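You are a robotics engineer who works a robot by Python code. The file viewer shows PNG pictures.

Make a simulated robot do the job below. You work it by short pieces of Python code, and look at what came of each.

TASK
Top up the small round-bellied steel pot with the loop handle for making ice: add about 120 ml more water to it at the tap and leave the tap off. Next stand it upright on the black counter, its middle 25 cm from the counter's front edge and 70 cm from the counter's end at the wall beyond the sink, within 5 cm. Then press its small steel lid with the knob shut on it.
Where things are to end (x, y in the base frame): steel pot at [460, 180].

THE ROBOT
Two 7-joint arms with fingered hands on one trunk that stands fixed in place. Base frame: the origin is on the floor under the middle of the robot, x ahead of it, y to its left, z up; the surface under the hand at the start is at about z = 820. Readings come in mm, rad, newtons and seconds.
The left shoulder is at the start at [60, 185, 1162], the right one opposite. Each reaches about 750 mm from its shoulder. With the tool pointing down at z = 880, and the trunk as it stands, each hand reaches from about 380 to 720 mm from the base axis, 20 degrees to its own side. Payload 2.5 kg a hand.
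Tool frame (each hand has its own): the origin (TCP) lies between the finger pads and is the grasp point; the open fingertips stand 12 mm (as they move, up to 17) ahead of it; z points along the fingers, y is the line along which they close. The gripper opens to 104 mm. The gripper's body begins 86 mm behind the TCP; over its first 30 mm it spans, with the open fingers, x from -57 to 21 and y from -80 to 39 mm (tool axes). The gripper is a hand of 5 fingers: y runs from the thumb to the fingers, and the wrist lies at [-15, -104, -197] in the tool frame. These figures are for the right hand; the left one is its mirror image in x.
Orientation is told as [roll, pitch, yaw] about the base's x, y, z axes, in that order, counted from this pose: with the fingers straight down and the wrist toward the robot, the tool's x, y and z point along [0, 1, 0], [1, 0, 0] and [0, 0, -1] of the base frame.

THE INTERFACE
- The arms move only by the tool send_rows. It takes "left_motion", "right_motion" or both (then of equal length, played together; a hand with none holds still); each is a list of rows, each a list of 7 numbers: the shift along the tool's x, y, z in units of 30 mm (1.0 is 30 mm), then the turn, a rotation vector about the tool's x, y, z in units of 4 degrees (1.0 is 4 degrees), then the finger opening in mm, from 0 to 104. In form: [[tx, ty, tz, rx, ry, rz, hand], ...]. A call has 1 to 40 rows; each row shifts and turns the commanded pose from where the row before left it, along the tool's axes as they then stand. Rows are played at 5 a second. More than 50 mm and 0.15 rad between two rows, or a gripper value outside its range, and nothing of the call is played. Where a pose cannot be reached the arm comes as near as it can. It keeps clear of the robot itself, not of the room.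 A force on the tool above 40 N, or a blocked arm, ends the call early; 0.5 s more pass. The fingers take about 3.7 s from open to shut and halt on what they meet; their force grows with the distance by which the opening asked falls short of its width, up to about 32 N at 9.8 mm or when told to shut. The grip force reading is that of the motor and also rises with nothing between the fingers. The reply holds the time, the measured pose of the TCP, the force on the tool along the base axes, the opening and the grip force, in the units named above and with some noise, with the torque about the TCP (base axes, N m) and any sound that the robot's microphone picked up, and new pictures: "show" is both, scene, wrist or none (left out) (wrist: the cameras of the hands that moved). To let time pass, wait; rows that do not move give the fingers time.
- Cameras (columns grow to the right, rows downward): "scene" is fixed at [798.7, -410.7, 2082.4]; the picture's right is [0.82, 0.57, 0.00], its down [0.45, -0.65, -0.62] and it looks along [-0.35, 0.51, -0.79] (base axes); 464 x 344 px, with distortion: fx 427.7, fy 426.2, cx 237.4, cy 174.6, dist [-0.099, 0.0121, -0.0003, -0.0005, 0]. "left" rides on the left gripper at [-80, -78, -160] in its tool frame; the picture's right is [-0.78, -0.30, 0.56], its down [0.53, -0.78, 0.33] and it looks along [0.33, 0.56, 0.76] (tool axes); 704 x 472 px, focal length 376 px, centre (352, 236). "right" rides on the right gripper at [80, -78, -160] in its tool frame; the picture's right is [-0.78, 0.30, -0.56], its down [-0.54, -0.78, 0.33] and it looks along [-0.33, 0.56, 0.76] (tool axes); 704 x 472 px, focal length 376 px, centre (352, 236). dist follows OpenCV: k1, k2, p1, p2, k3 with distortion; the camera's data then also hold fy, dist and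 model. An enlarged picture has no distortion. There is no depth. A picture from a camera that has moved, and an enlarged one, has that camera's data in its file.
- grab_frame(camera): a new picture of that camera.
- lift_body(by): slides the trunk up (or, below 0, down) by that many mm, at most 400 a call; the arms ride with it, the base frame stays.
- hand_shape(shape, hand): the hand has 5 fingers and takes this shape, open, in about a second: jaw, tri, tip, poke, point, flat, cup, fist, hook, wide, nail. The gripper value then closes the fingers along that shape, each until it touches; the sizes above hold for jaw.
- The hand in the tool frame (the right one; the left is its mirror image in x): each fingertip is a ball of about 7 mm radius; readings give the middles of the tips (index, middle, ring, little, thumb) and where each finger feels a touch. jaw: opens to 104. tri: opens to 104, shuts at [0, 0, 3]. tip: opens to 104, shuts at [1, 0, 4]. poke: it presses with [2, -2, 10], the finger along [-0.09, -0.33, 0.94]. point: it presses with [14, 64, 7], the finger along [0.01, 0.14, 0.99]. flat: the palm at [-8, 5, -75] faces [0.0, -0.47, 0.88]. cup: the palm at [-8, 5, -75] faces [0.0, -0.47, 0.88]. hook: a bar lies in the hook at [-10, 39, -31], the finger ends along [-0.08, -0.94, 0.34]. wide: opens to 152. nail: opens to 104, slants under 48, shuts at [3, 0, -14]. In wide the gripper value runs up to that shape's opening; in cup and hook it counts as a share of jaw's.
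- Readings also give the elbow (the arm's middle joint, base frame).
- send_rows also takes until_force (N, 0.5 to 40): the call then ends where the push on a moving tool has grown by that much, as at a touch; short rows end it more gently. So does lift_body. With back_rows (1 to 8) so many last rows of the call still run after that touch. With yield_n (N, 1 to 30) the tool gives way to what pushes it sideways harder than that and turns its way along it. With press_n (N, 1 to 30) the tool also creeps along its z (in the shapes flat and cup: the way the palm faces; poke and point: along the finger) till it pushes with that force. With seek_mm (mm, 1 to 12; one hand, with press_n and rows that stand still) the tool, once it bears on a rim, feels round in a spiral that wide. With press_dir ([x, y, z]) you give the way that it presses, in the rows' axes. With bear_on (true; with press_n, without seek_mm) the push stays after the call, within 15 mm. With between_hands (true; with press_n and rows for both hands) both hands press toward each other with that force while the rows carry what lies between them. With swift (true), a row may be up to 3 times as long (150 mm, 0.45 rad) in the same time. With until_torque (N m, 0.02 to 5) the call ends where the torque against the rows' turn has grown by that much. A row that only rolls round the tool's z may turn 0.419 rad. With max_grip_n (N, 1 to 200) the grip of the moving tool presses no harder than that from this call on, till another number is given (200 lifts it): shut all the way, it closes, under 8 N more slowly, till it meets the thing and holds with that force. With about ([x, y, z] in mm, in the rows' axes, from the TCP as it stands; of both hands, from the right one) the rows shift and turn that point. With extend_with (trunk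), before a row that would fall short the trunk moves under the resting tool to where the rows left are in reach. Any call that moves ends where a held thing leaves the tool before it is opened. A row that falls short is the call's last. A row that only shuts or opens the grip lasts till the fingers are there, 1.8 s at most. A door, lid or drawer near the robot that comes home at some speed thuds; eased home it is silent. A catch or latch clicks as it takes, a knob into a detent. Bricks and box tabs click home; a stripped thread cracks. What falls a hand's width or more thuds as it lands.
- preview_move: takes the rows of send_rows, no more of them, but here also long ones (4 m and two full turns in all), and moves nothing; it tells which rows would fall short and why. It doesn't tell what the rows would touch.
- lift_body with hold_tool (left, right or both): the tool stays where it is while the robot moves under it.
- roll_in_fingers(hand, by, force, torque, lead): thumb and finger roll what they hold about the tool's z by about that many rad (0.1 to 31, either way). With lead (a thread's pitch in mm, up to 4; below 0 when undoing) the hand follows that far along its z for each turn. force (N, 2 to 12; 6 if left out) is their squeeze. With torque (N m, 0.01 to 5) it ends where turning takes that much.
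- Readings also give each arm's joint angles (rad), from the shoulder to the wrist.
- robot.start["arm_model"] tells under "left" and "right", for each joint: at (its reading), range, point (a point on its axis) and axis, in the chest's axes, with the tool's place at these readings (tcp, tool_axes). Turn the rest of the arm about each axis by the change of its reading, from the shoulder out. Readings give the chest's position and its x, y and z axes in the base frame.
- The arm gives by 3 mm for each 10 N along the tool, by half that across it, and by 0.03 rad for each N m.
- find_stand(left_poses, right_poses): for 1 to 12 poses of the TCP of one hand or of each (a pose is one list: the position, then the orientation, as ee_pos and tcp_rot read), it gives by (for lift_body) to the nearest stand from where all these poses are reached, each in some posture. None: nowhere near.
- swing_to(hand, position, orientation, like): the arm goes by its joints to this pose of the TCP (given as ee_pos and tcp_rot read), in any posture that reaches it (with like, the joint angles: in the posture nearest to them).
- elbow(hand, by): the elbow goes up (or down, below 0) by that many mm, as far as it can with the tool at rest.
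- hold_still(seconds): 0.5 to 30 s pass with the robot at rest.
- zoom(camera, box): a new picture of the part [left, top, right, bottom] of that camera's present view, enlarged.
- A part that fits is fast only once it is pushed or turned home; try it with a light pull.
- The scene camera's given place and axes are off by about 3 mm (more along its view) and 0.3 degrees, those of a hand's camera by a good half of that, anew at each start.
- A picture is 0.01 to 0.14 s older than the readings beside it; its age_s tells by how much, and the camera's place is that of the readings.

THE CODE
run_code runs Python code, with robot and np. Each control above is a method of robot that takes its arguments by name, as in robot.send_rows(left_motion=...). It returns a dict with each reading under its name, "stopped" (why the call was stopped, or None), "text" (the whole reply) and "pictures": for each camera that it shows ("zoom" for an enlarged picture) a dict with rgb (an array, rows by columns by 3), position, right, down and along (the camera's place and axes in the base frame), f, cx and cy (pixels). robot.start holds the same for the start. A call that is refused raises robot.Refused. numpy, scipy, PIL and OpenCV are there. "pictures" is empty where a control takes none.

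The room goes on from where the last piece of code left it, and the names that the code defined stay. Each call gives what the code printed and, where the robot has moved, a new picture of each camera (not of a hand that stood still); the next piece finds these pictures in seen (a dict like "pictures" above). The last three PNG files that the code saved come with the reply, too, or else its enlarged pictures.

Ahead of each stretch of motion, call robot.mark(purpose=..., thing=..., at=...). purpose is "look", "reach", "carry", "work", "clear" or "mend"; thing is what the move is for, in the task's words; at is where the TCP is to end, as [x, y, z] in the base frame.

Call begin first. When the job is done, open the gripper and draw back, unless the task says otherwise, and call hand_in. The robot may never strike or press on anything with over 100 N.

Request:
begin()

```text
The code runs in /workdir/runs/start0.
time: 0.0
left_ee_pos: [223.6, 310.3, 1232.5]
left_tcp_rot: [0.001, 0.001, -0.001]
left_ft_force: [-0.1, 0.9, 0.8]
left_ft_torque: [0.02, -0.01, -0.02]
left_width: 103.6
left_grasp_force: 0.1
left_shape: jaw
left_fingertips: [[-5.7, 58.6, 3.4], [11.5, 59.3, 4.4], [27.9, 60.2, 0.5], [43.2, 57.1, -18.9], [-0.1, -58.3, 2.9]]
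left_joint angles: [0.984, 2.204, -0.003, 2.049, 2.274, -1.606, 0.379]
left_elbow: [-63.2, 405.2, 1266.7]
right_ee_pos: [379.2, 45.8, 1238.9]
right_tcp_rot: [-0.001, 0.001, 0.0]
right_ft_force: [-0.1, 0.0, 0.6]
right_ft_torque: [-0.01, 0.01, 0.01]
right_width: 103.9
right_grasp_force: 0.1
right_shape: jaw
right_fingertips: [[6.5, 58.3, 3.2], [-10.6, 58.9, 4.0], [-28.5, 58.6, -0.1], [-43.1, 57.3, -19.7], [0.2, -59.7, 1.7]]
right_joint angles: [2.443, 0.187, -1.522, 1.524, -1.351, 1.67, -1.787]
right_elbow: [234.8, -213.6, 1367.7]
trunk travel left (down, up): [-717.0, 133.0]
chest position: [1.7, 2.5, 1161.4]
chest axes: [[1.0, 0.0, -0.0018], [0.0, 1.0, -0.0017], [0.0018, 0.0017, 1.0]]
at 0 s; pictures: scene, right, left
```

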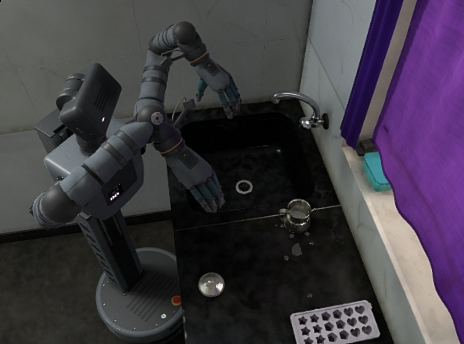

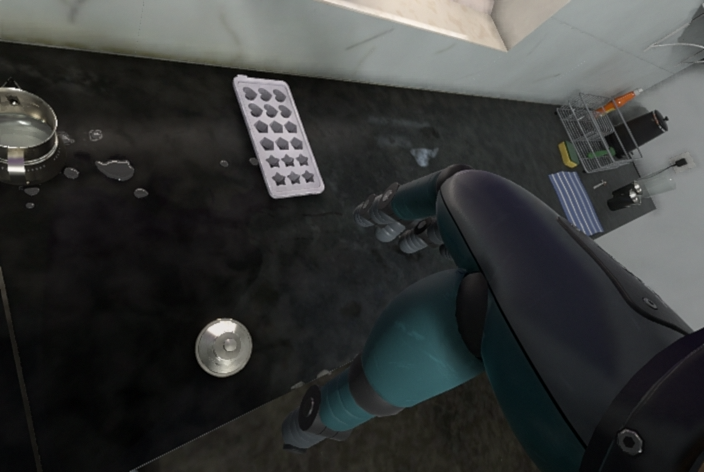

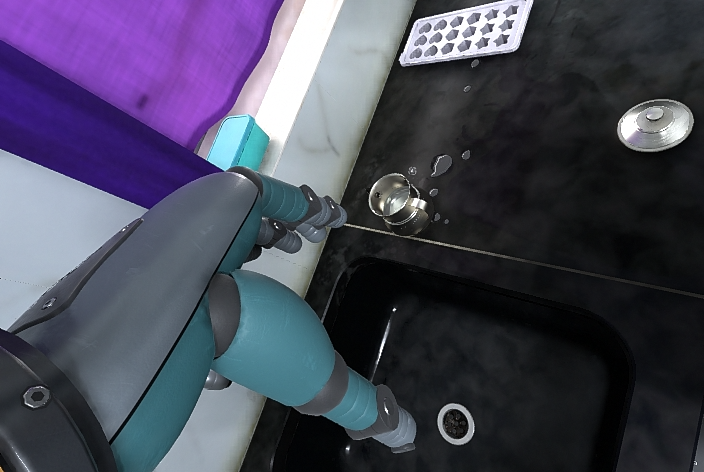

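```python
import numpy as np, json
from PIL import Image
print(robot.start.keys())
print(robot.start['text'])
print(json.dumps(robot.start['arm_model'],default=str))
for k,p in robot.start['pictures'].items():
    print(k,{a:b for a,b in p.items() if a!='rgb'})
def Z(cam,box,name):
    r=robot.zoom(camera=cam,box=box)
    p=r['pictures']['zoom']
    Image.fromarray(p['rgb']).save(name+'.png')
    print(name,p['rgb'].shape,{a:b for a,b in p.items() if a!='rgb'})
    return p
z1=Z('scene',[260,75,350,145],'z1')
z2=Z('scene',[265,185,335,245],'z2')
z3=Z('left',[345,155,455,255],'z3')
```

```text
dict_keys(['stopped', 'text', 'time', 'left_ee_pos', 'left_tcp_rot', 'left_ft_force', 'left_ft_torque', 'left_width', 'left_grasp_force', 'left_shape', 'left_fingertips', 'left_joint angles', 'left_elbow', 'right_ee_pos', 'right_tcp_rot', 'right_ft_force', 'right_ft_torque', 'right_width', 'right_grasp_force', 'right_shape', 'right_fingertips', 'right_joint angles', 'right_elbow', 'trunk travel left (down, up)', 'chest position', 'chest axes', 'pictures', 'arm_model'])
time: 0.0
left_ee_pos: [223.6, 310.3, 1232.5]
left_tcp_rot: [0.001, 0.001, -0.001]
left_ft_force: [-0.1, 0.9, 0.8]
left_ft_torque: [0.02, -0.01, -0.02]
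left_width: 103.6
left_grasp_force: 0.1
left_shape: jaw
left_fingertips: [[-5.7, 58.6, 3.4], [11.5, 59.3, 4.4], [27.9, 60.2, 0.5], [43.2, 57.1, -18.9], [-0.1, -58.3, 2.9]]
left_joint angles: [0.984, 2.204, -0.003, 2.049, 2.274, -1.606, 0.379]
left_elbow: [-63.2, 405.2, 1266.7]
right_ee_pos: [379.2, 45.8, 1238.9]
right_tcp_rot: [-0.001, 0.001, 0.0]
right_ft_force: [-0.1, 0.0, 0.6]
right_ft_torque: [-0.01, 0.01, 0.01]
right_width: 103.9
right_grasp_force: 0.1
right_shape: jaw
right_fingertips: [[6.5, 58.3, 3.2], [-10.6, 58.9, 4.0], [-28.5, 58.6, -0.1], [-43.1, 57.3, -19.7], [0.2, -59.7, 1.7]]
right_joint angles: [2.443, 0.187, -1.522, 1.524, -1.351, 1.67, -1.787]
right_elbow: [234.8, -213.6, 1367.7]
trunk travel left (down, up): [-717.0, 133.0]
chest position: [1.7, 2.5, 1161.4]
chest axes: [[1.0, 0.0, -0.0018], [0.0, 1.0, -0.0017], [0.0018, 0.0017, 1.0]]
{"left": {"at": [0.98384, 2.20453, -0.00297, 2.04919, 2.27469, -1.6057, 0.37821], "range": [[-1.15192, 2.96706], [-0.40143, 2.56563], [-2.56563, 2.56563], [0.03491, 2.51327], [-2.86234, 2.86234], [-2.00713, 2.00713], [-3.00197, 3.00197]], "point": [[57.9, 122.8, 0.3], [57.9, 183.0, 0.4], [18.0, 248.2, 27.0], [-64.3, 400.4, 105.7], [-9.2, 384.4, 167.2], [115.5, 320.2, 269.1], [148.7, 320.3, 225.2]], "axis": [[0.0, -1.0, -0.0017], [0.5523, -0.0015, 0.8337], [0.4937, -0.8052, -0.3285], [0.6702, 0.593, -0.4464], [-0.7193, 0.3705, -0.5877], [-0.2941, -0.9288, -0.2256], [-0.6039, -0.0023, 0.7971]], "slides": [false, false, false, false, false, false, false], "tcp": [220.5, 305.8, 72.1], "tool_axes": [[-0.0002, 1.0, 0.0028], [1.0, 0.0002, 0.0026], [0.0026, 0.0028, -1.0]]}, "right": {"at": [2.44433, 0.1871, -1.52123, 1.52385, -1.35123, 1.66993, -1.78739], "range": [[-1.15192, 2.96706], [-0.40143, 2.56563], [-2.56563, 2.56563], [0.03491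, 2.51327], [-2.86234, 2.86234], [-2.00713, 2.00713], [-3.00197, 3.00197]], "point": [[57.9, -126.8, -0.2], [57.9, -187.0, -0.3], [108.9, -202.2, 60.8], [229.6, -218.0, 206.8], [251.1, -143.4, 239.0], [270.3, 25.0, 275.6], [303.5, 25.1, 231.8]], "axis": [[0.0, -1.0, -0.0017], [0.7677, 0.0011, -0.6408], [0.6296, -0.1873, 0.754], [-0.7727, -0.0498, 0.6329], [0.1105, 0.9712, 0.2113], [-0.7784, 0.2168, -0.5892], [0.604, 0.0027, -0.7969]], "slides": [false, false, false, false, false, false, false], "tcp": [375.2, 40.7, 78.7], "tool_axes": [[-0.0001, 1.0, 0.0033], [1.0, 0.0001, 0.0028], [0.0028, 0.0033, -1.0]]}}
scene {'position': array([ 798.7, -410.7, 2082.4]), 'right': array([0.822 , 0.5695, 0.    ]), 'down': array([ 0.4477, -0.6461, -0.6182]), 'along': array([-0.3521,  0.5081, -0.786 ]), 'f': 427.7, 'cx': 237.4, 'cy': 174.6, 'fy': 426.2, 'dist': array([-0.099 ,  0.0121, -0.0003, -0.0005,  0.    ]), 'model': 'radial', 'age_s': 0.092}
right {'position': array([ 301.9,  125.7, 1399.4]), 'right': array([ 0.2968, -0.7765,  0.5559]), 'down': array([-0.776 , -0.5354, -0.3335]), 'along': array([ 0.5565, -0.3324, -0.7615]), 'f': 375.8, 'cx': 352.0, 'cy': 236.0, 'age_s': 0.04}
left {'position': array([ 147.3,  231.2, 1392. ]), 'right': array([-0.2957, -0.7763, -0.5568]), 'down': array([-0.7775,  0.5342, -0.3319]), 'along': array([ 0.555 ,  0.3348, -0.7615]), 'f': 375.8, 'cx': 352.0, 'cy': 236.0, 'age_s': 0.03}
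z1 (348, 464, 3) {'position': array([ 798.7, -410.7, 2082.4]), 'right': array([0.822 , 0.5695, 0.    ]), 'down': array([ 0.4477, -0.6461, -0.6182]), 'along': array([-0.3521,  0.5081, -0.786 ]), 'f': 2083.6, 'cx': -101.1, 'cy': 492.8, 'age_s': 0.092}
z2 (348, 464, 3) {'position': array([ 798.7, -410.7, 2082.4]), 'right': array([0.822 , 0.5695, 0.    ]), 'down': array([ 0.4477, -0.6461, -0.6182]), 'along': array([-0.3521,  0.5081, -0.786 ]), 'f': 2448.1, 'cx': -128.7, 'cy': -60.0, 'age_s': 0.092}
z3 (472, 704, 3) {'position': array([ 147.3,  231.2, 1392. ]), 'right': array([-0.2957, -0.7763, -0.5568]), 'down': array([-0.7775,  0.5342, -0.3319]), 'along': array([ 0.555 ,  0.3348, -0.7615]), 'f': 1773.6, 'cx': 125.4, 'cy': 382.3, 'age_s': 0.03}
at 0 s; pictures: z1.png, z2.png, z3.png
```

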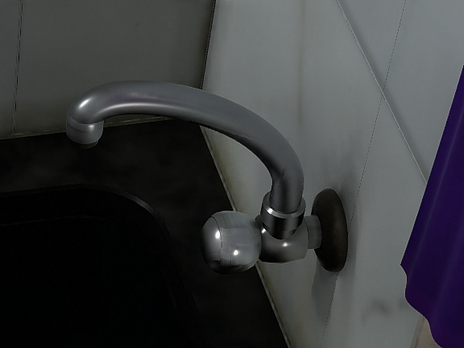

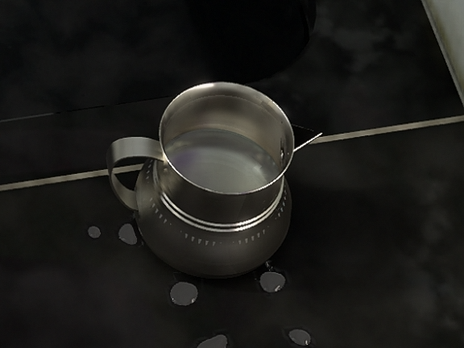

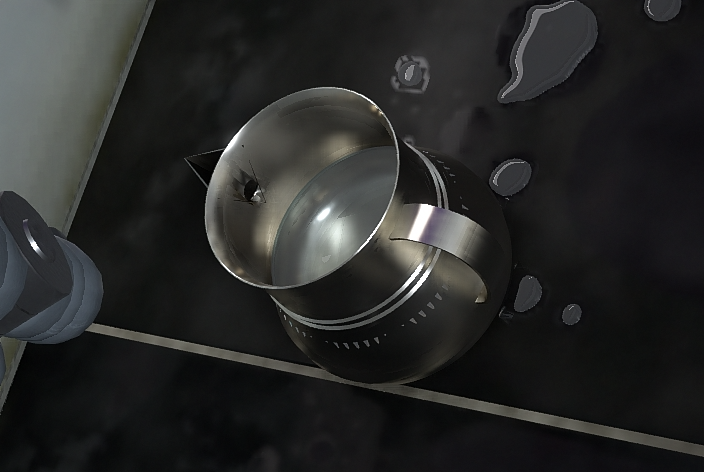

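```python
z4=Z('right',[0,70,100,190],'z4')
z5=Z('right',[180,305,270,390],'z5')
z6=Z('left',[605,85,704,165],'z6')
```

```text
z4 (472, 704, 3) {'position': array([ 301.9,  125.7, 1399.4]), 'right': array([ 0.2968, -0.7765,  0.5559]), 'down': array([-0.776 , -0.5354, -0.3335]), 'along': array([ 0.5565, -0.3324, -0.7615]), 'f': 1478.0, 'cx': 1384.5, 'cy': 652.9, 'age_s': 0.04}
z5 (472, 704, 3) {'position': array([ 301.9,  125.7, 1399.4]), 'right': array([ 0.2968, -0.7765,  0.5559]), 'down': array([-0.776 , -0.5354, -0.3335]), 'along': array([ 0.5565, -0.3324, -0.7615]), 'f': 2086.6, 'cx': 1057.2, 'cy': -383.2, 'age_s': 0.04}
z6 (472, 704, 3) {'position': array([ 147.3,  231.2, 1392. ]), 'right': array([-0.2957, -0.7763, -0.5568]), 'down': array([-0.7775,  0.5342, -0.3319]), 'along': array([ 0.555 ,  0.3348, -0.7615]), 'f': 2217.0, 'cx': -1372.8, 'cy': 890.9, 'age_s': 0.03}
at 0 s; pictures: z4.png, z5.png, z6.png
```

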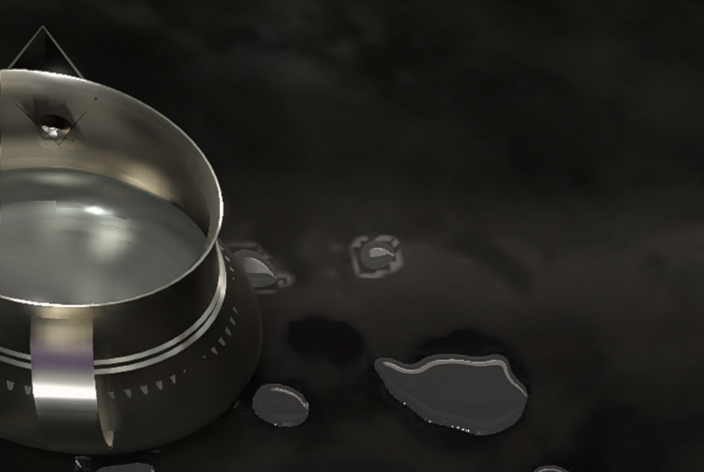

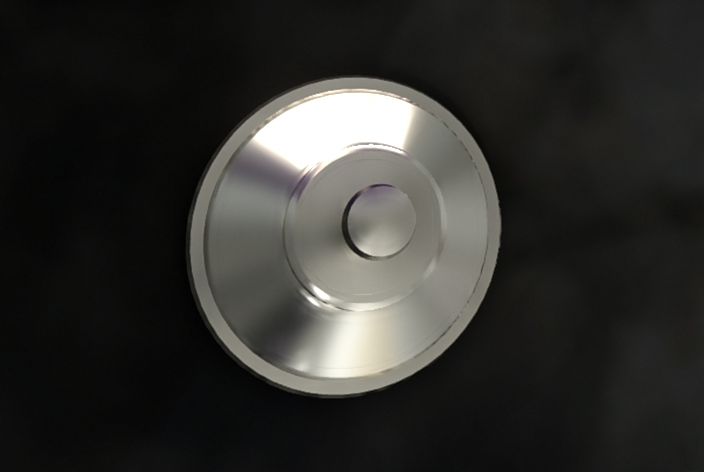

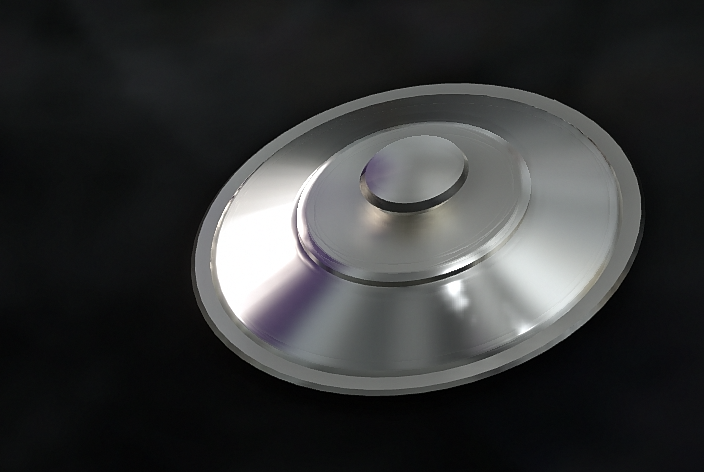

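```python
import cv2
from scipy.optimize import least_squares
from scipy.spatial.transform import Rotation as Rot
def ray(p,u,v):
    if 'dist' in p:
        K=np.array([[p['f'],0,p['cx']],[0,p['fy'],p['cy']],[0,0,1]])
        x,y=cv2.undistortPoints(np.array([[[u,v]]],float),K,np.array(p['dist']))[0,0]
    else:
        x=(u-p['cx'])/p['f'];y=(v-p['cy'])/p['f']
    d=p['along']+x*p['right']+y*p['down']
    return np.array(p['position'],float),d/np.linalg.norm(d)
def proj(p,X):
    X=np.atleast_2d(X)-p['position']
    z=X@p['along'];x=X@p['right']/z;y=X@p['down']/z
    if 'dist' in p:
        k1,k2,p1,p2,k3=p['dist'];r2=x*x+y*y
        s=1+k1*r2+k2*r2*r2
        x,y=x*s+2*p1*x*y+p2*(r2+2*x*x),y*s+p1*(r2+2*y*y)+2*p2*x*y
        return np.c_[p['cx']+p['f']*x,p['cy']+p['fy']*y]
    return np.c_[p['cx']+p['f']*x,p['cy']+p['f']*y]
def onz(p,u,v,z):
    o,d=ray(p,u,v);return o+d*(z-o[2])/d[2]
def onax(p,u,v,ax,val):
    o,d=ray(p,u,v);return o+d*(val-o[ax])/d[ax]
def tri(*obs):
    A=np.zeros((3,3));b=np.zeros(3);rs=[]
    for p,u,v in obs:
        o,d=ray(p,u,v);M=np.eye(3)-np.outer(d,d);A+=M;b+=M@o;rs.append((o,M))
    X=np.linalg.solve(A,b)
    return X.round(1),[round(float(np.linalg.norm(M@(X-o))),1) for o,M in rs]
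np.set_printoptions(suppress=True,precision=3,linewidth=160)
print('spout tip',tri((z2,322,134),(z3,185,158),(z4,43,27)))
z7=Z('scene',[185,265,240,305],'z7')
z8=Z('scene',[290,100,340,140],'z8')
z9=Z('scene',[160,80,360,240],'z9')
for n,p in (('z8',z8),('z9',z9)):
    im=(255*(p['rgb']/255.)**0.5).astype(np.uint8)
    Image.fromarray(im).resize((928,696),Image.LANCZOS).save(n+'.png')
print('knob',tri((z5,382,220),(z6,415,170)))
```

```text
spout tip (array([567.7, 385.2, 908.7]), [5.6, 3.7, 2.7])
z7 (348, 464, 3) {'position': array([ 798.7, -410.7, 2082.4]), 'right': array([0.822, 0.57 , 0.   ]), 'down': array([ 0.448, -0.646, -0.618]), 'along': array([-0.352,  0.508, -0.786]), 'f': 3568.7, 'cx': 441.5, 'cy': -758.4, 'age_s': 0.092}
z8 (348, 464, 3) {'position': array([ 798.7, -410.7, 2082.4]), 'right': array([0.822, 0.57 , 0.   ]), 'down': array([ 0.448, -0.646, -0.618]), 'along': array([-0.352,  0.508, -0.786]), 'f': 3654.0, 'cx': -435.7, 'cy': 644.9, 'age_s': 0.092}
z9 (348, 464, 3) {'position': array([ 798.7, -410.7, 2082.4]), 'right': array([0.822, 0.57 , 0.   ]), 'down': array([ 0.448, -0.646, -0.618]), 'along': array([-0.352,  0.508, -0.786]), 'f': 915.9, 'cx': 182.4, 'cy': 205.9, 'age_s': 0.092}
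knob (array([427.9,   1. , 847.8]), [0.8, 0.8])
at 0 s; pictures: z7.png, z8.png, z9.png
```

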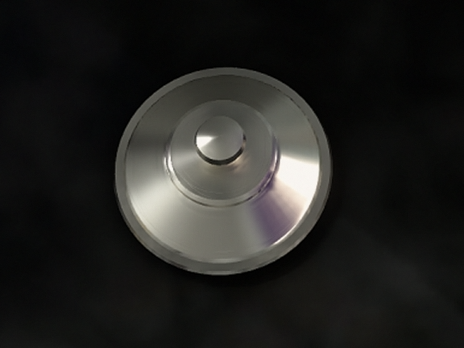

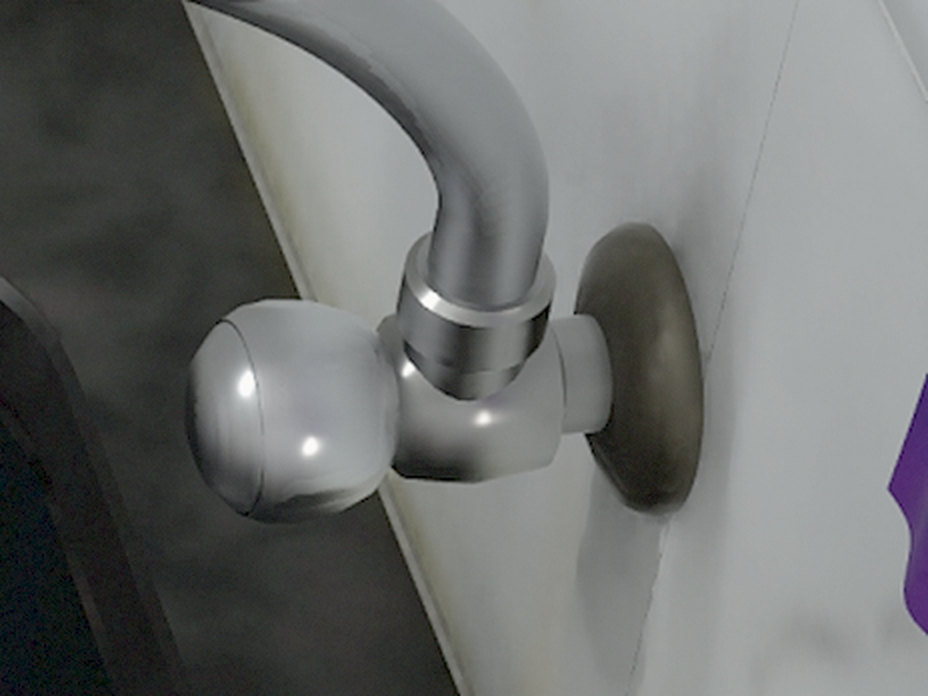

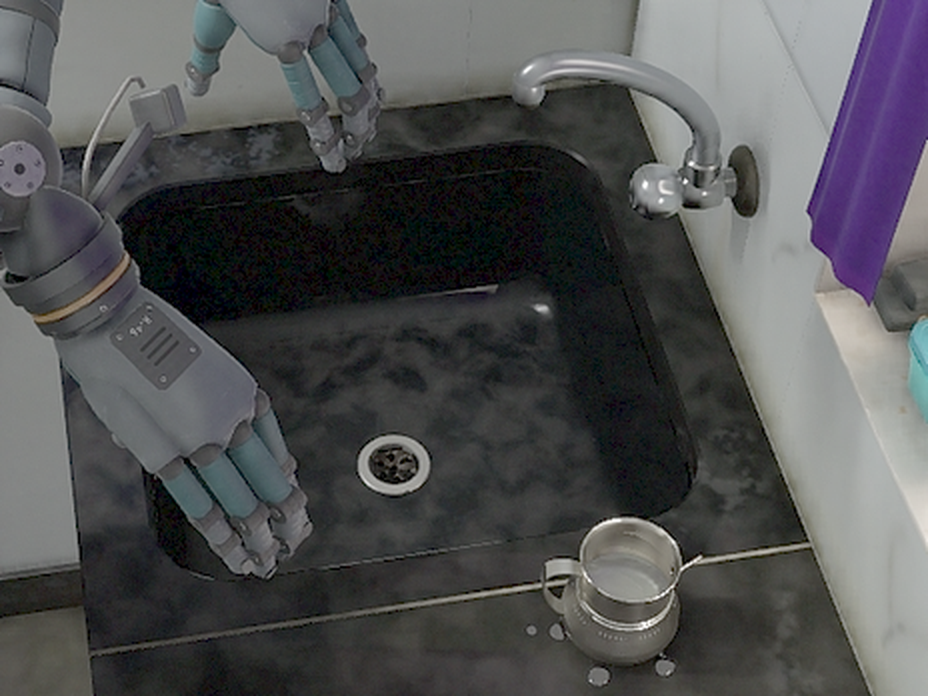

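```python
S=robot.start['pictures']['scene'];L0=robot.start['pictures']['left'];R0=robot.start['pictures']['right']
print('knob',tri((z5,382,220),(z6,415,170),(z7,220,137)))
for n,(u,v) in dict(seamfront=(91,654),seamwall=(808,545),corner=(628,86),wall2=(875,694),front1=(66,400),front2=(93,694),endwall1=(65,148),endwall2=(420,106),
   sinkA=(160,530),sinkB=(692,470),sinkC=(580,160),sinkD=(130,205),sinkE=(400,565),sinkF=(400,160)).items():
    print(n,onz(z9,u/2,v/2,820))
for u,v in [(132,470),(340,368),(1,272),(38,470),(0,42),(550,103)]:
    print('R',onz(R0,u,v,820))
for u,v in [(345,224),(703,296),(415,3),(265,400)]:
    print('L',onz(L0,u,v,820))
print('drain',tri((z9,394/2,465/2),(L0,456,424)))
# drops
print(tri((z2,94,232),(z3,571,314)))
print(tri((z2,183,293),(z3,511,177),(z4,280,405)))
print(tri((z2,272,281),(z3,410,72),(z4,378,255)))
print(tri((z2,300,337),(z3,410,72),(z4,378,255)))
```

```text
knob (array([423.7,   0.1, 852.5]), [3.0, 4.2, 6.9])
seamfront [193.831  80.373 820.   ]
seamwall [615.384 499.173 820.   ]
corner [213.073 905.467 820.   ]
wall2 [721.082 401.808 820.   ]
front1 [  9.206 266.277 820.   ]
front2 [218.387  53.53  820.   ]
endwall1 [-199.498  509.311  820.   ]
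endwall2 [ 55.33  759.854 820.   ]
sinkA [164.186 204.898 820.   ]
sinkB [499.337 512.7   820.   ]
sinkC [227.716 784.703 820.   ]
sinkD [-96.72  484.783 820.   ]
sinkE [348.322 290.057 820.   ]
sinkF [ 82.26  683.928 820.   ]
R [256.945  31.176 820.   ]
R [ 479.297 -194.682  820.   ]
R [392.363 276.466 820.   ]
R [231.302 118.84  820.   ]
R [656.364 476.104 820.   ]
R [1933.951 -786.642  820.   ]
L [599.424 487.799 820.   ]
L [213.597 100.483 820.   ]
L [1017.544  119.675  820.   ]
L [356.366 781.278 820.   ]
drain (array([205.3, 504.4, 615. ]), [5.2, 5.2])
(array([472. , 303.1, 821.2]), [5.3, 5.3])
(array([538. , 297.6, 822.6]), [6.5, 3.9, 3.3])
(array([583.9, 304.9, 860.8]), [2.6, 6.4, 8.1])
(array([608.3, 311. , 822.6]), [6.3, 4.1, 2.9])
at 0 s; pictures: none, as the robot has not moved
```

```python
def ZZ(cam,box,name,g=0.7,sc=None):
    r=robot.zoom(camera=cam,box=box)
    p=r['pictures']['zoom']
    im=Image.fromarray((255*(p['rgb']/255.)**g).astype(np.uint8))
    if sc is None: sc=2 if cam=='scene' else 1
    if sc!=1: im=im.resize((im.width*sc,im.height*sc),Image.LANCZOS)
    im.save(name+'.png')
    return p
z10=ZZ('left',[170,340,290,420],'z10')
z11=ZZ('scene',[160,40,260,130],'z11')
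z12=ZZ('scene',[150,130,250,220],'z12')
```

```text
at 0 s; pictures: z10.png, z11.png, z12.png
```

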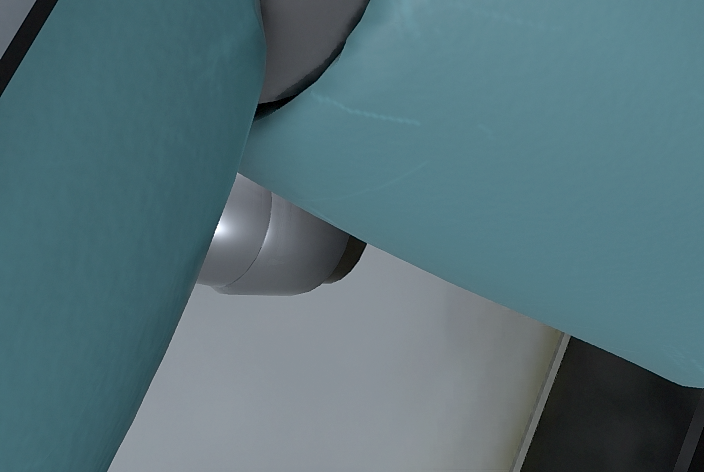

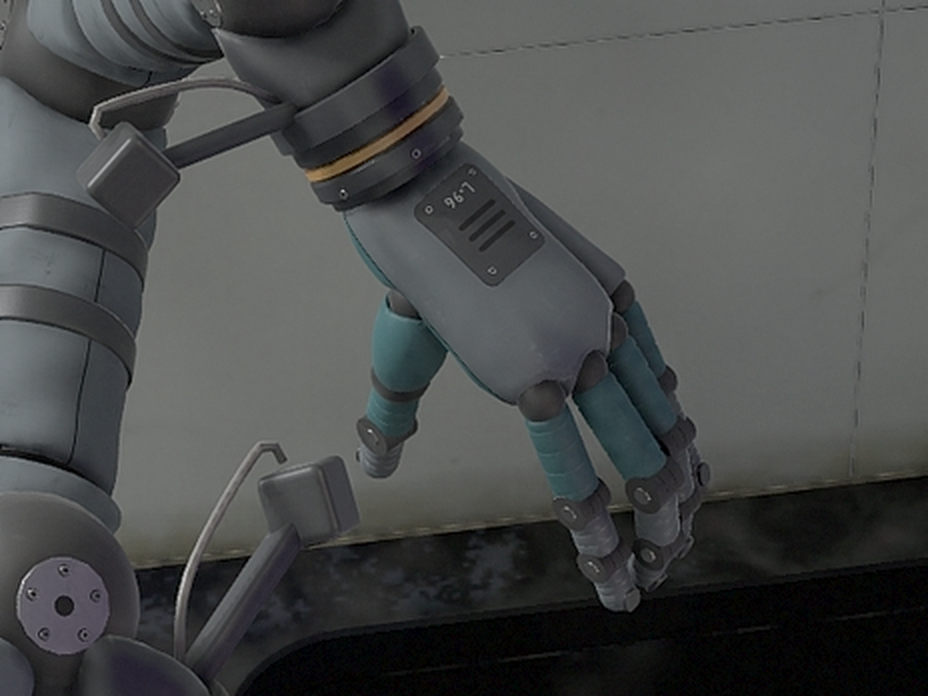

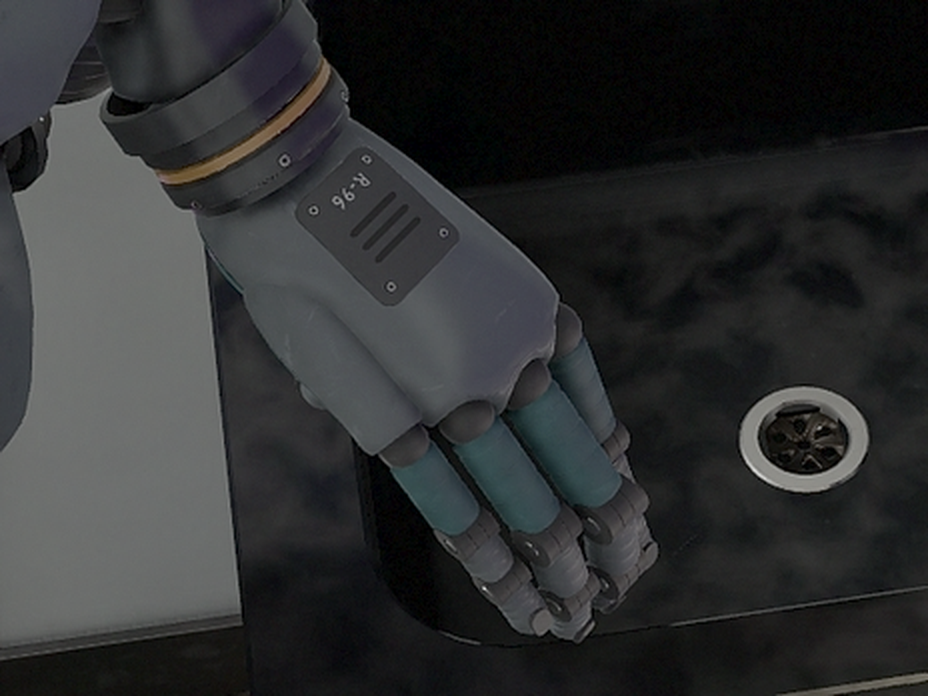

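```python
print('nozzle',tri((z10,338,252),(z1,87,140)))
t1=ZZ('scene',[285,285,385,344],'t1')
t2=ZZ('left',[395,0,540,80],'t2',g=1.3)
t3=ZZ('right',[220,68,340,202],'t3',g=1)
```

```text
nozzle (array([ 289.2,  554.1, 1103.4]), [2.6, 2.6])
at 0 s; pictures: t1.png, t2.png, t3.png
```

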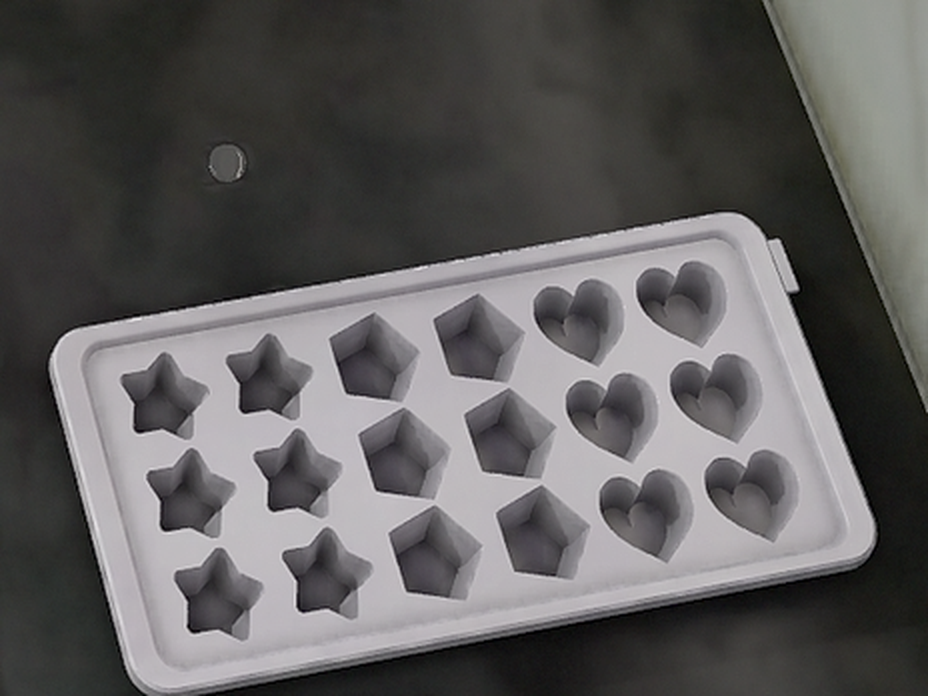

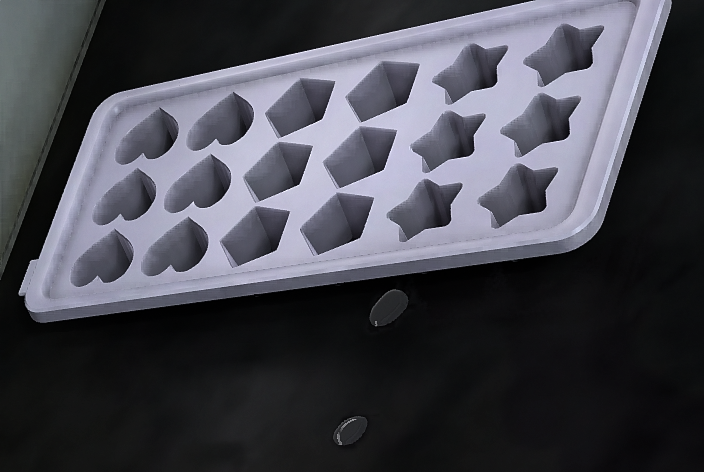

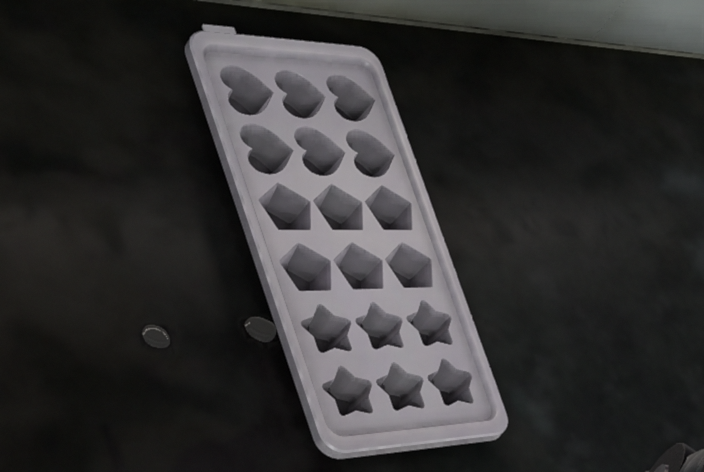

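```python
d1=ZZ('scene',[265,205,335,265],'d1')
d2=ZZ('left',[385,140,490,235],'d2',g=0.8)
d3=ZZ('right',[10,115,160,220],'d3',g=0.8)
```

```text
at 0 s; pictures: d1.png, d2.png, d3.png
```

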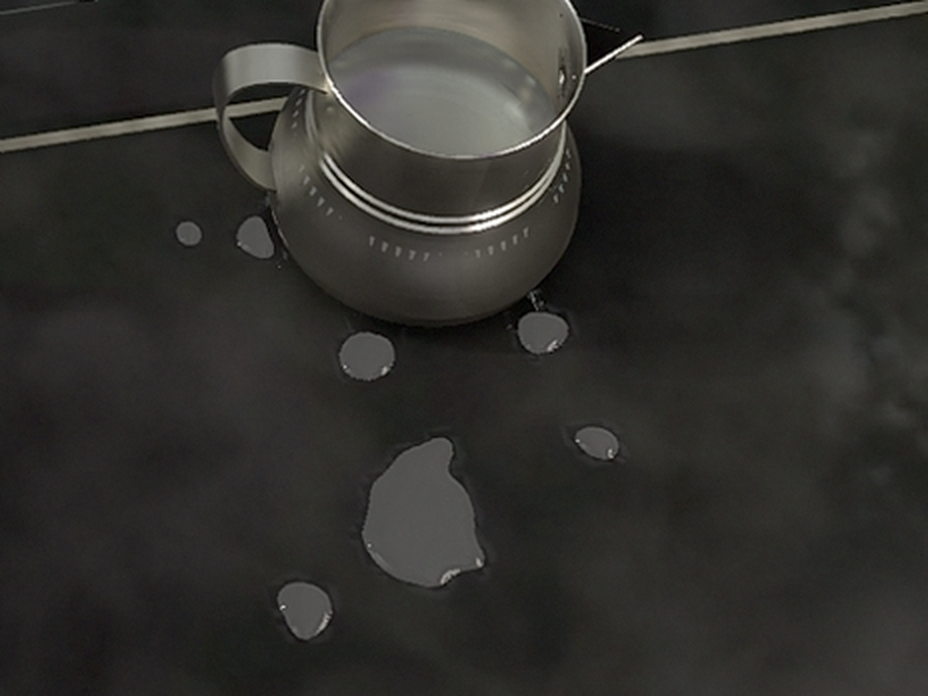

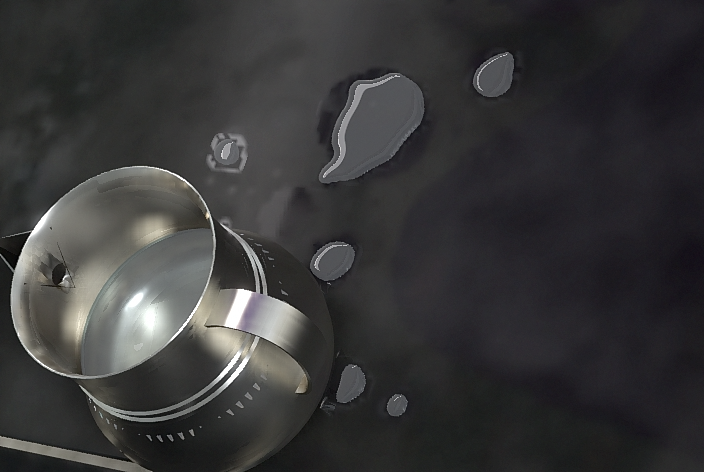

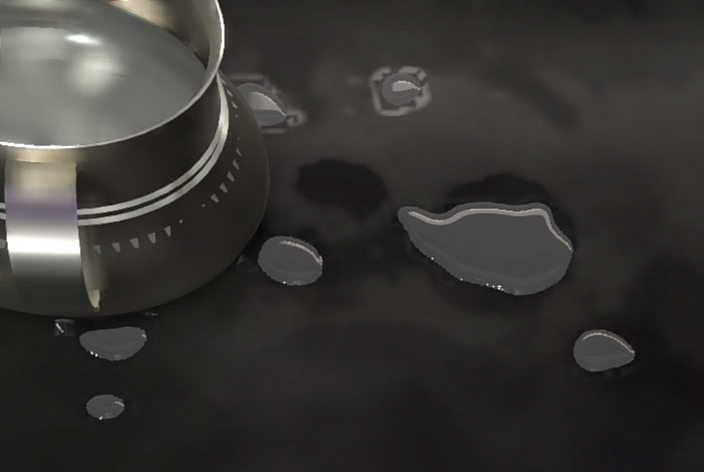

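```python
e1=ZZ('scene',[215,165,275,210],'e1')
e2=ZZ('left',[400,385,515,462],'e2',g=0.8)
e3=ZZ('scene',[255,80,305,118],'e3')
```

```text
at 0 s; pictures: e1.png, e2.png, e3.png
```

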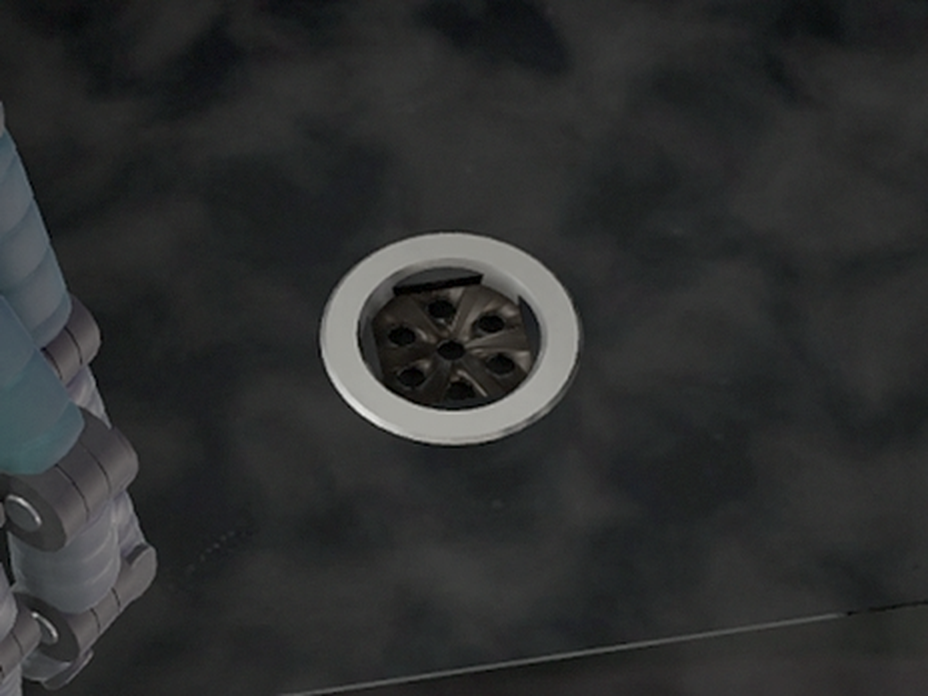

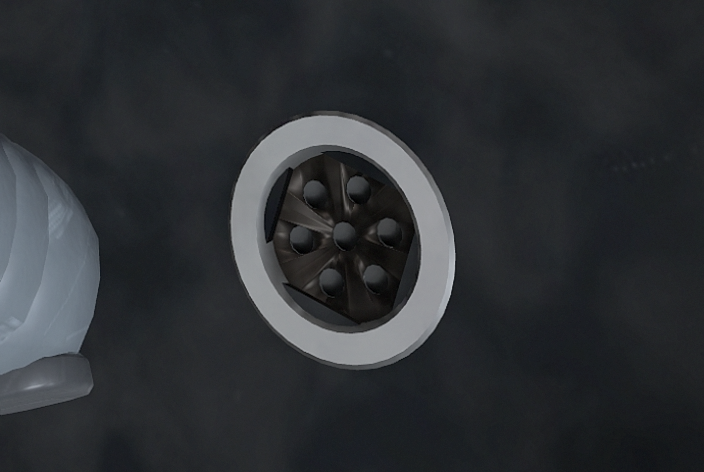

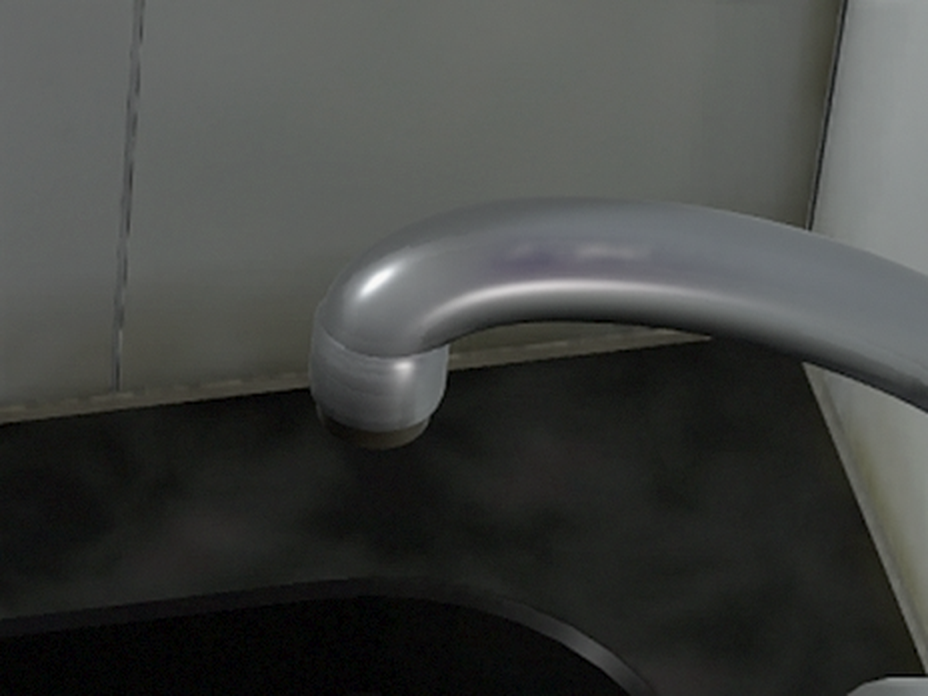

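```python
CORR={'scene':np.zeros(6),'left':np.zeros(6),'right':np.zeros(6)}
def cor(p,cam,c=None):
    c=CORR[cam] if c is None else c
    M=np.c_[p['right'],p['down'],p['along']]
    U,_,Vt=np.linalg.svd(M);M=U@Vt
    M2=M@Rot.from_rotvec(c[:3]).as_matrix()
    q=dict(p);q['right'],q['down'],q['along']=M2.T
    q['position']=p['position']+M@c[3:]
    return q
s,l,r_='scene','left','right'
OBS=[
 ('c',[(s,d1,189/2,233/2),(l,d2,397,405),(r_,d3,105,406)]),
 ('c',[(s,d1,366/2,356/2),(l,d2,332,261),(r_,d3,290,261)]),
 ('c',[(s,d1,598/2,442/2),(l,d2,227,152),(r_,d3,403,89)]),
 ('c',[(s,d1,305/2,610/2),(l,d2,494,75),(r_,d3,603,351)]),
 ('c',[(s,t1,226/2,162/2),(l,t2,350,431),(r_,t3,156,336)]),
 ('h',[(s,t1,699/2,347/2),(l,t2,114,229),(r_,t3,272,93)]),
 ('h',[(s,t1,776/2,542/2),(l,t2,161,107),(r_,t3,375,101)]),
 ('s',[(s,t1,163/2,352/2),(l,t2,493,227),(r_,t3,322,387)]),
 ('knob',[(s,z7,220,137),(r_,z5,382,220),(l,z6,415,170)]),
 ('spout',[(s,z2,322,134),(l,z3,185,158),(r_,z4,43,27)]),
 ('drain',[(s,e1,451/2,349/2),(l,e2,344,235)]),
]
def bundle(OBS,zsig=3.0):
    X0=[tri(*[(p,u,v) for c,p,u,v in o])[0] for n,o in OBS]
    def res(x):
        C={'scene':x[:6],'left':x[6:12],'right':x[12:18]};zc=x[18];X=x[19:].reshape(-1,3)
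        out=[]
        for (n,o),P in zip(OBS,X):
            for c,p,u,v in o:
                q=cor(p,c,C[c]);dist=np.linalg.norm(P-q['position'])
                sig=np.hypot(1.0,0.25*p['f']/dist)
                out+=list((proj(q,P)[0]-[u,v])/sig)
            if n=='c': out.append((P[2]-zc-0.7)/0.4)
        out+=list(x[:3]/0.004)+list(x[3:6]/[2.5,2.5,5])
        for k in (6,12): out+=list(x[k:k+3]/0.0025)+list(x[k+3:k+6]/[1.5,1.5,2.5])
        out.append((zc-820)/zsig)
        return np.array(out)
    sol=least_squares(res,np.r_[np.zeros(18),820,np.ravel(X0)],x_scale='jac')
    x=sol.x
    print('cost',sol.cost,'maxres',np.abs(sol.fun).max(),'zc',x[18])
    for k,c in enumerate(('scene','left','right')): CORR[c]=x[6*k:6*k+6].copy();print(c,np.degrees(CORR[c][:3]),CORR[c][3:])
    for (n,o),P in zip(OBS,x[19:].reshape(-1,3)): print(n,P)
    return sol
sol=bundle(OBS)
def fitcircle(obs,x0,fixz=None):
    def res(x):
        z=x[2] if fixz is None else fixz
        out=[]
        for cam,p,pts in obs:
            q=cor(p,cam)
            for u,v in pts:
                P=onz(q,u,v,z);out.append(np.hypot(P[0]-x[0],P[1]-x[1])-x[3])
        if fixz is not None: out.append(x[2]-fixz)
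        return out
    so=least_squares(res,x0);return so.x.round(1),np.std(so.fun).round(2)
rimobs=[(s,z2,[(160,135),(215,82),(294,138),(235,194),(180,94),(270,100),(180,175),(280,175)]),
 (l,z3,[(205,213),(325,87),(399,155),(275,289),(250,118),(360,250),(225,268),(380,108)]),
 (r_,z4,[(20,69),(222,205),(85,307),(150,105),(190,273),(0,299)])]
print('rim',fitcircle(rimobs,[540,345,910,40]))
lidobs=[(s,z7,[(115,168),(225,67),(331,165),(222,272)]),(r_,z5,[(190,250),(355,77),(500,225),(335,394)]),(l,z6,[(196,262),(460,83),(641,205),(375,390)])]
print('lid',fitcircle(lidobs,[425,0,825,42]))
print('knob',fitcircle([(s,z7,[(196,137),(220,115),(244,137),(220,160)]),(r_,z5,[(347,223),(382,185),(416,218),(380,257)]),(l,z6,[(365,178),(420,135),(464,163),(405,203)])],[425,0,850,10]))
print('nozzle',tri((cor(z10,l),338,240),(cor(e3,s),374/2,410/2)))
```

```text
cost 8.209829876957976 maxres 1.2277851394718406 zc 819.3367987549237
scene [ 0.064  0.273 -0.194] [ 1.745 -0.467  1.297]
left [0.079 0.056 0.025] [ 0.409 -0.219 -1.462]
right [-0.046 -0.041 -0.007] [-0.163  0.107 -0.125]
c [476.024 306.046 820.076]
c [541.24  300.25  820.029]
c [611.751 313.586 820.031]
c [568.734 218.333 819.973]
c [696.481 148.658 820.063]
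h [855.992 172.267 842.702]
h [901.675 127.03  841.955]
s [712.606  70.284 843.193]
knob [425.179   1.885 853.694]
spout [571.221 388.483 906.151]
drain [209.299 509.652 607.482]
rim (array([527.6, 353.6, 908.4,  38.7]), np.float64(0.37))
lid (array([425.4,   1.7, 827.5,  40. ]), np.float64(0.16))
knob (array([425.3,   1.9, 853.7,   8.7]), np.float64(0.15))
nozzle (array([ 292.3,  557.5, 1103.5]), [0.4, 0.4])
at 0 s; pictures: none, as the robot has not moved
```

```python
C=np.array([527.6,353.6])
def rz(cam,p,pts):
    q=cor(p,cam)
    def res(x): return [np.linalg.norm(onz(q,u,v,x[1])[:2]-C)-x[0] for u,v in pts]
    so=least_squares(res,[40,870]);return so.x.round(1),np.std(so.fun).round(2)
print('water L',rz(l,z3,[(272,280),(280,228),(305,187),(345,157),(390,146)]))
print('water S',rz(s,z2,[(166,150),(185,132),(210,127),(245,135),(272,158),(279,172)]))
print('water R',rz(r_,z4,[(0,170),(50,168),(130,182),(185,213),(207,238)]))
print('ring up',rz(l,z3,[(280,301),(330,322),(400,290),(435,245),(440,190),(425,157)]))
print('ring lo',rz(l,z3,[(285,310),(335,329),(405,297),(440,252),(447,195),(430,158)]))
print('marks',rz(l,z3,[(300,331),(355,345),(415,321),(445,290),(466,207),(447,173)]))
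# silhouette bound: r(z) <= distance of each silhouette ray from the axis at that height
sil=[(l,z3,[(280,320),(295,348),(320,369),(350,381),(385,384),(420,378),(460,355),(490,320),(508,280),(511,245),(500,205),(470,170),(440,151)]),
     (s,d1,[(u/2,v/2) for u,v in [(290,95),(275,135),(270,185),(285,245),(330,297),(380,320),(430,326),(490,316),(545,277),(575,225),(581,180),(570,130)]]),
     (r_,d3,[(225,75),(255,120),(269,170),(262,220),(230,265),(180,297),(120,313),(60,316)])]
for z in range(820,910,5):
    print(z,[round(min(np.linalg.norm(onz(cor(p,c),u,v,z)[:2]-C) for u,v in pts),1) for c,p,pts in sil])
sp=np.array([571.2,388.5])-C;a=sp/np.linalg.norm(sp);print('spout dir',a,np.degrees(np.arctan2(a[1],a[0])),np.linalg.norm(sp))
b=np.array([-a[1],a[0]])
def onplane(q,u,v,P0,nrm):
    o,d=ray(q,u,v);return o+d*((P0-o)@nrm)/(d@nrm)
for off in (-6,-7,-8):
  print(off,[ (round(float((P[:2]-C)@a),1),round(float(P[2]),1)) for P in [onplane(cor(d1,s),u/2,v/2,np.r_[C+b*off,0],np.r_[b,0]) for u,v in [(328,92),(280,83),(240,88),(222,110),(224,145),(245,178),(272,191)]]])
  print(-off,[ (round(float((P[:2]-C)@a),1),round(float(P[2]),1)) for P in [onplane(cor(z3,l),u,v,np.r_[C-b*off,0],np.r_[b,0]) for u,v in [(391,238),(420,241),(455,254),(480,275),(487,293),(477,302)]]])
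n=np.array([1,1,0])/2**.5;t=np.array([-1,1,0])/2**.5
q=cor(z9,s)
for nm,(u,v) in dict(seamfront=(91,654),seamwall=(808,545),corner=(628,86),wall2=(875,694),front1=(66,400),front2=(93,694),endwall1=(65,148),sinkA=(150,500),sinkB=(692,470),sinkE=(400,561),sinkF=(400,160)).items():
    P=onz(q,u/2,v/2,819.5);print(nm,P,round(P@n),round(P@t))
N=np.array([292.3,557.5,1103.5]);print('nozzle',N@n,N@t)
for nm,(u,v) in dict(rose=(645,368),knobface=(222,418),knobmid=(295,410),knobback=(385,402),riser=(478,280)).items():
    for tt in (187.5,):
        P=onplane(cor(z8,s),u/2,v/2,t*tt,t);print(nm,P,round(P@n,1),np.linalg.norm(P-z8['position']))
```

```text
water L (array([ 40.5, 856.1]), np.float64(0.12))
water S (array([ 35.9, 865.8]), np.float64(0.76))
water R (array([ 38.2, 860.7]), np.float64(0.32))
ring up (array([ 37.1, 871.6]), np.float64(0.68))
ring lo (array([ 38.3, 868.3]), np.float64(0.49))
marks (array([ 40. , 855.8]), np.float64(0.35))
820 [np.float64(40.5), np.float64(41.5), np.float64(42.0)]
825 [np.float64(43.6), np.float64(44.5), np.float64(44.3)]
830 [np.float64(46.0), np.float64(45.1), np.float64(46.3)]
835 [np.float64(46.7), np.float64(45.8), np.float64(46.7)]
840 [np.float64(46.3), np.float64(45.5), np.float64(46.5)]
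845 [np.float64(46.0), np.float64(45.4), np.float64(45.6)]
850 [np.float64(44.6), np.float64(44.2), np.float64(44.1)]
855 [np.float64(43.3), np.float64(42.7), np.float64(42.6)]
860 [np.float64(42.4), np.float64(41.4), np.float64(41.3)]
865 [np.float64(41.8), np.float64(40.4), np.float64(40.2)]
870 [np.float64(41.6), np.float64(39.6), np.float64(39.3)]
875 [np.float64(41.7), np.float64(39.0), np.float64(38.7)]
880 [np.float64(42.1), np.float64(38.8), np.float64(38.2)]
885 [np.float64(42.9), np.float64(38.8), np.float64(38.1)]
890 [np.float64(44.0), np.float64(39.2), np.float64(38.1)]
895 [np.float64(45.4), np.float64(39.8), np.float64(38.5)]
900 [np.float64(47.0), np.float64(40.7), np.float64(39.0)]
905 [np.float64(49.0), np.float64(41.9), np.float64(39.8)]
spout dir [0.781 0.625] 38.67583056337965 55.847739435003106
-6 [(-35.4, 896.1), (-50.0, 902.3), (-61.5, 900.9), (-65.8, 889.7), (-63.6, 870.6), (-55.8, 851.6), (-46.9, 843.5)]
6 [(-36.2, 896.1), (-51.3, 902.0), (-63.2, 897.7), (-64.6, 880.2), (-57.5, 859.1), (-45.3, 842.5)]
-7 [(-35.7, 897.7), (-50.3, 903.9), (-61.8, 902.4), (-66.1, 891.2), (-63.9, 872.2), (-56.0, 853.3), (-47.2, 845.1)]
7 [(-38.7, 899.8), (-53.7, 905.6), (-65.5, 901.4), (-66.9, 884.0), (-59.8, 863.0), (-47.7, 846.5)]
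-8 [(-36.0, 899.3), (-50.6, 905.5), (-62.0, 904.0), (-66.3, 892.8), (-64.2, 873.8), (-56.3, 854.9), (-47.5, 846.7)]
8 [(-41.2, 903.5), (-56.1, 909.3), (-67.8, 905.0), (-69.2, 887.7), (-62.1, 867.0), (-50.2, 850.6)]
seamfront [200.335  87.621 819.5  ] 204 -80
seamwall [621.261 508.648 819.5  ] 799 -80
corner [218.164 916.016 819.5  ] 802 493
wall2 [727.162 411.052 819.5  ] 805 -224
front1 [ 15.864 273.487 819.5  ] 205 182
front2 [224.874  60.781 819.5  ] 202 -116
endwall1 [-192.771  516.569  819.5  ] 229 502
sinkA [144.405 231.48  819.5  ] 266 62
sinkB [505.062 521.922 819.5  ] 726 12
sinkE [352.051 301.276 819.5  ] 462 -36
sinkF [ 87.831 692.708 819.5  ] 552 428
nozzle 600.8993426523281 187.5247183706724
rose [433.581 698.746 981.714] 800.7 1604.8965074432242
knobface [367.509 632.674 982.899] 707.2 1575.8991243628166
knobmid [378.859 644.024 982.504] 723.3 1580.6579885810932
knobback [392.954 658.119 981.449] 743.2 1587.1666314784268
riser [ 403.796  668.961 1014.5  ] 758.6 1569.0850552899958
at 0 s; pictures: none, as the robot has not moved
```

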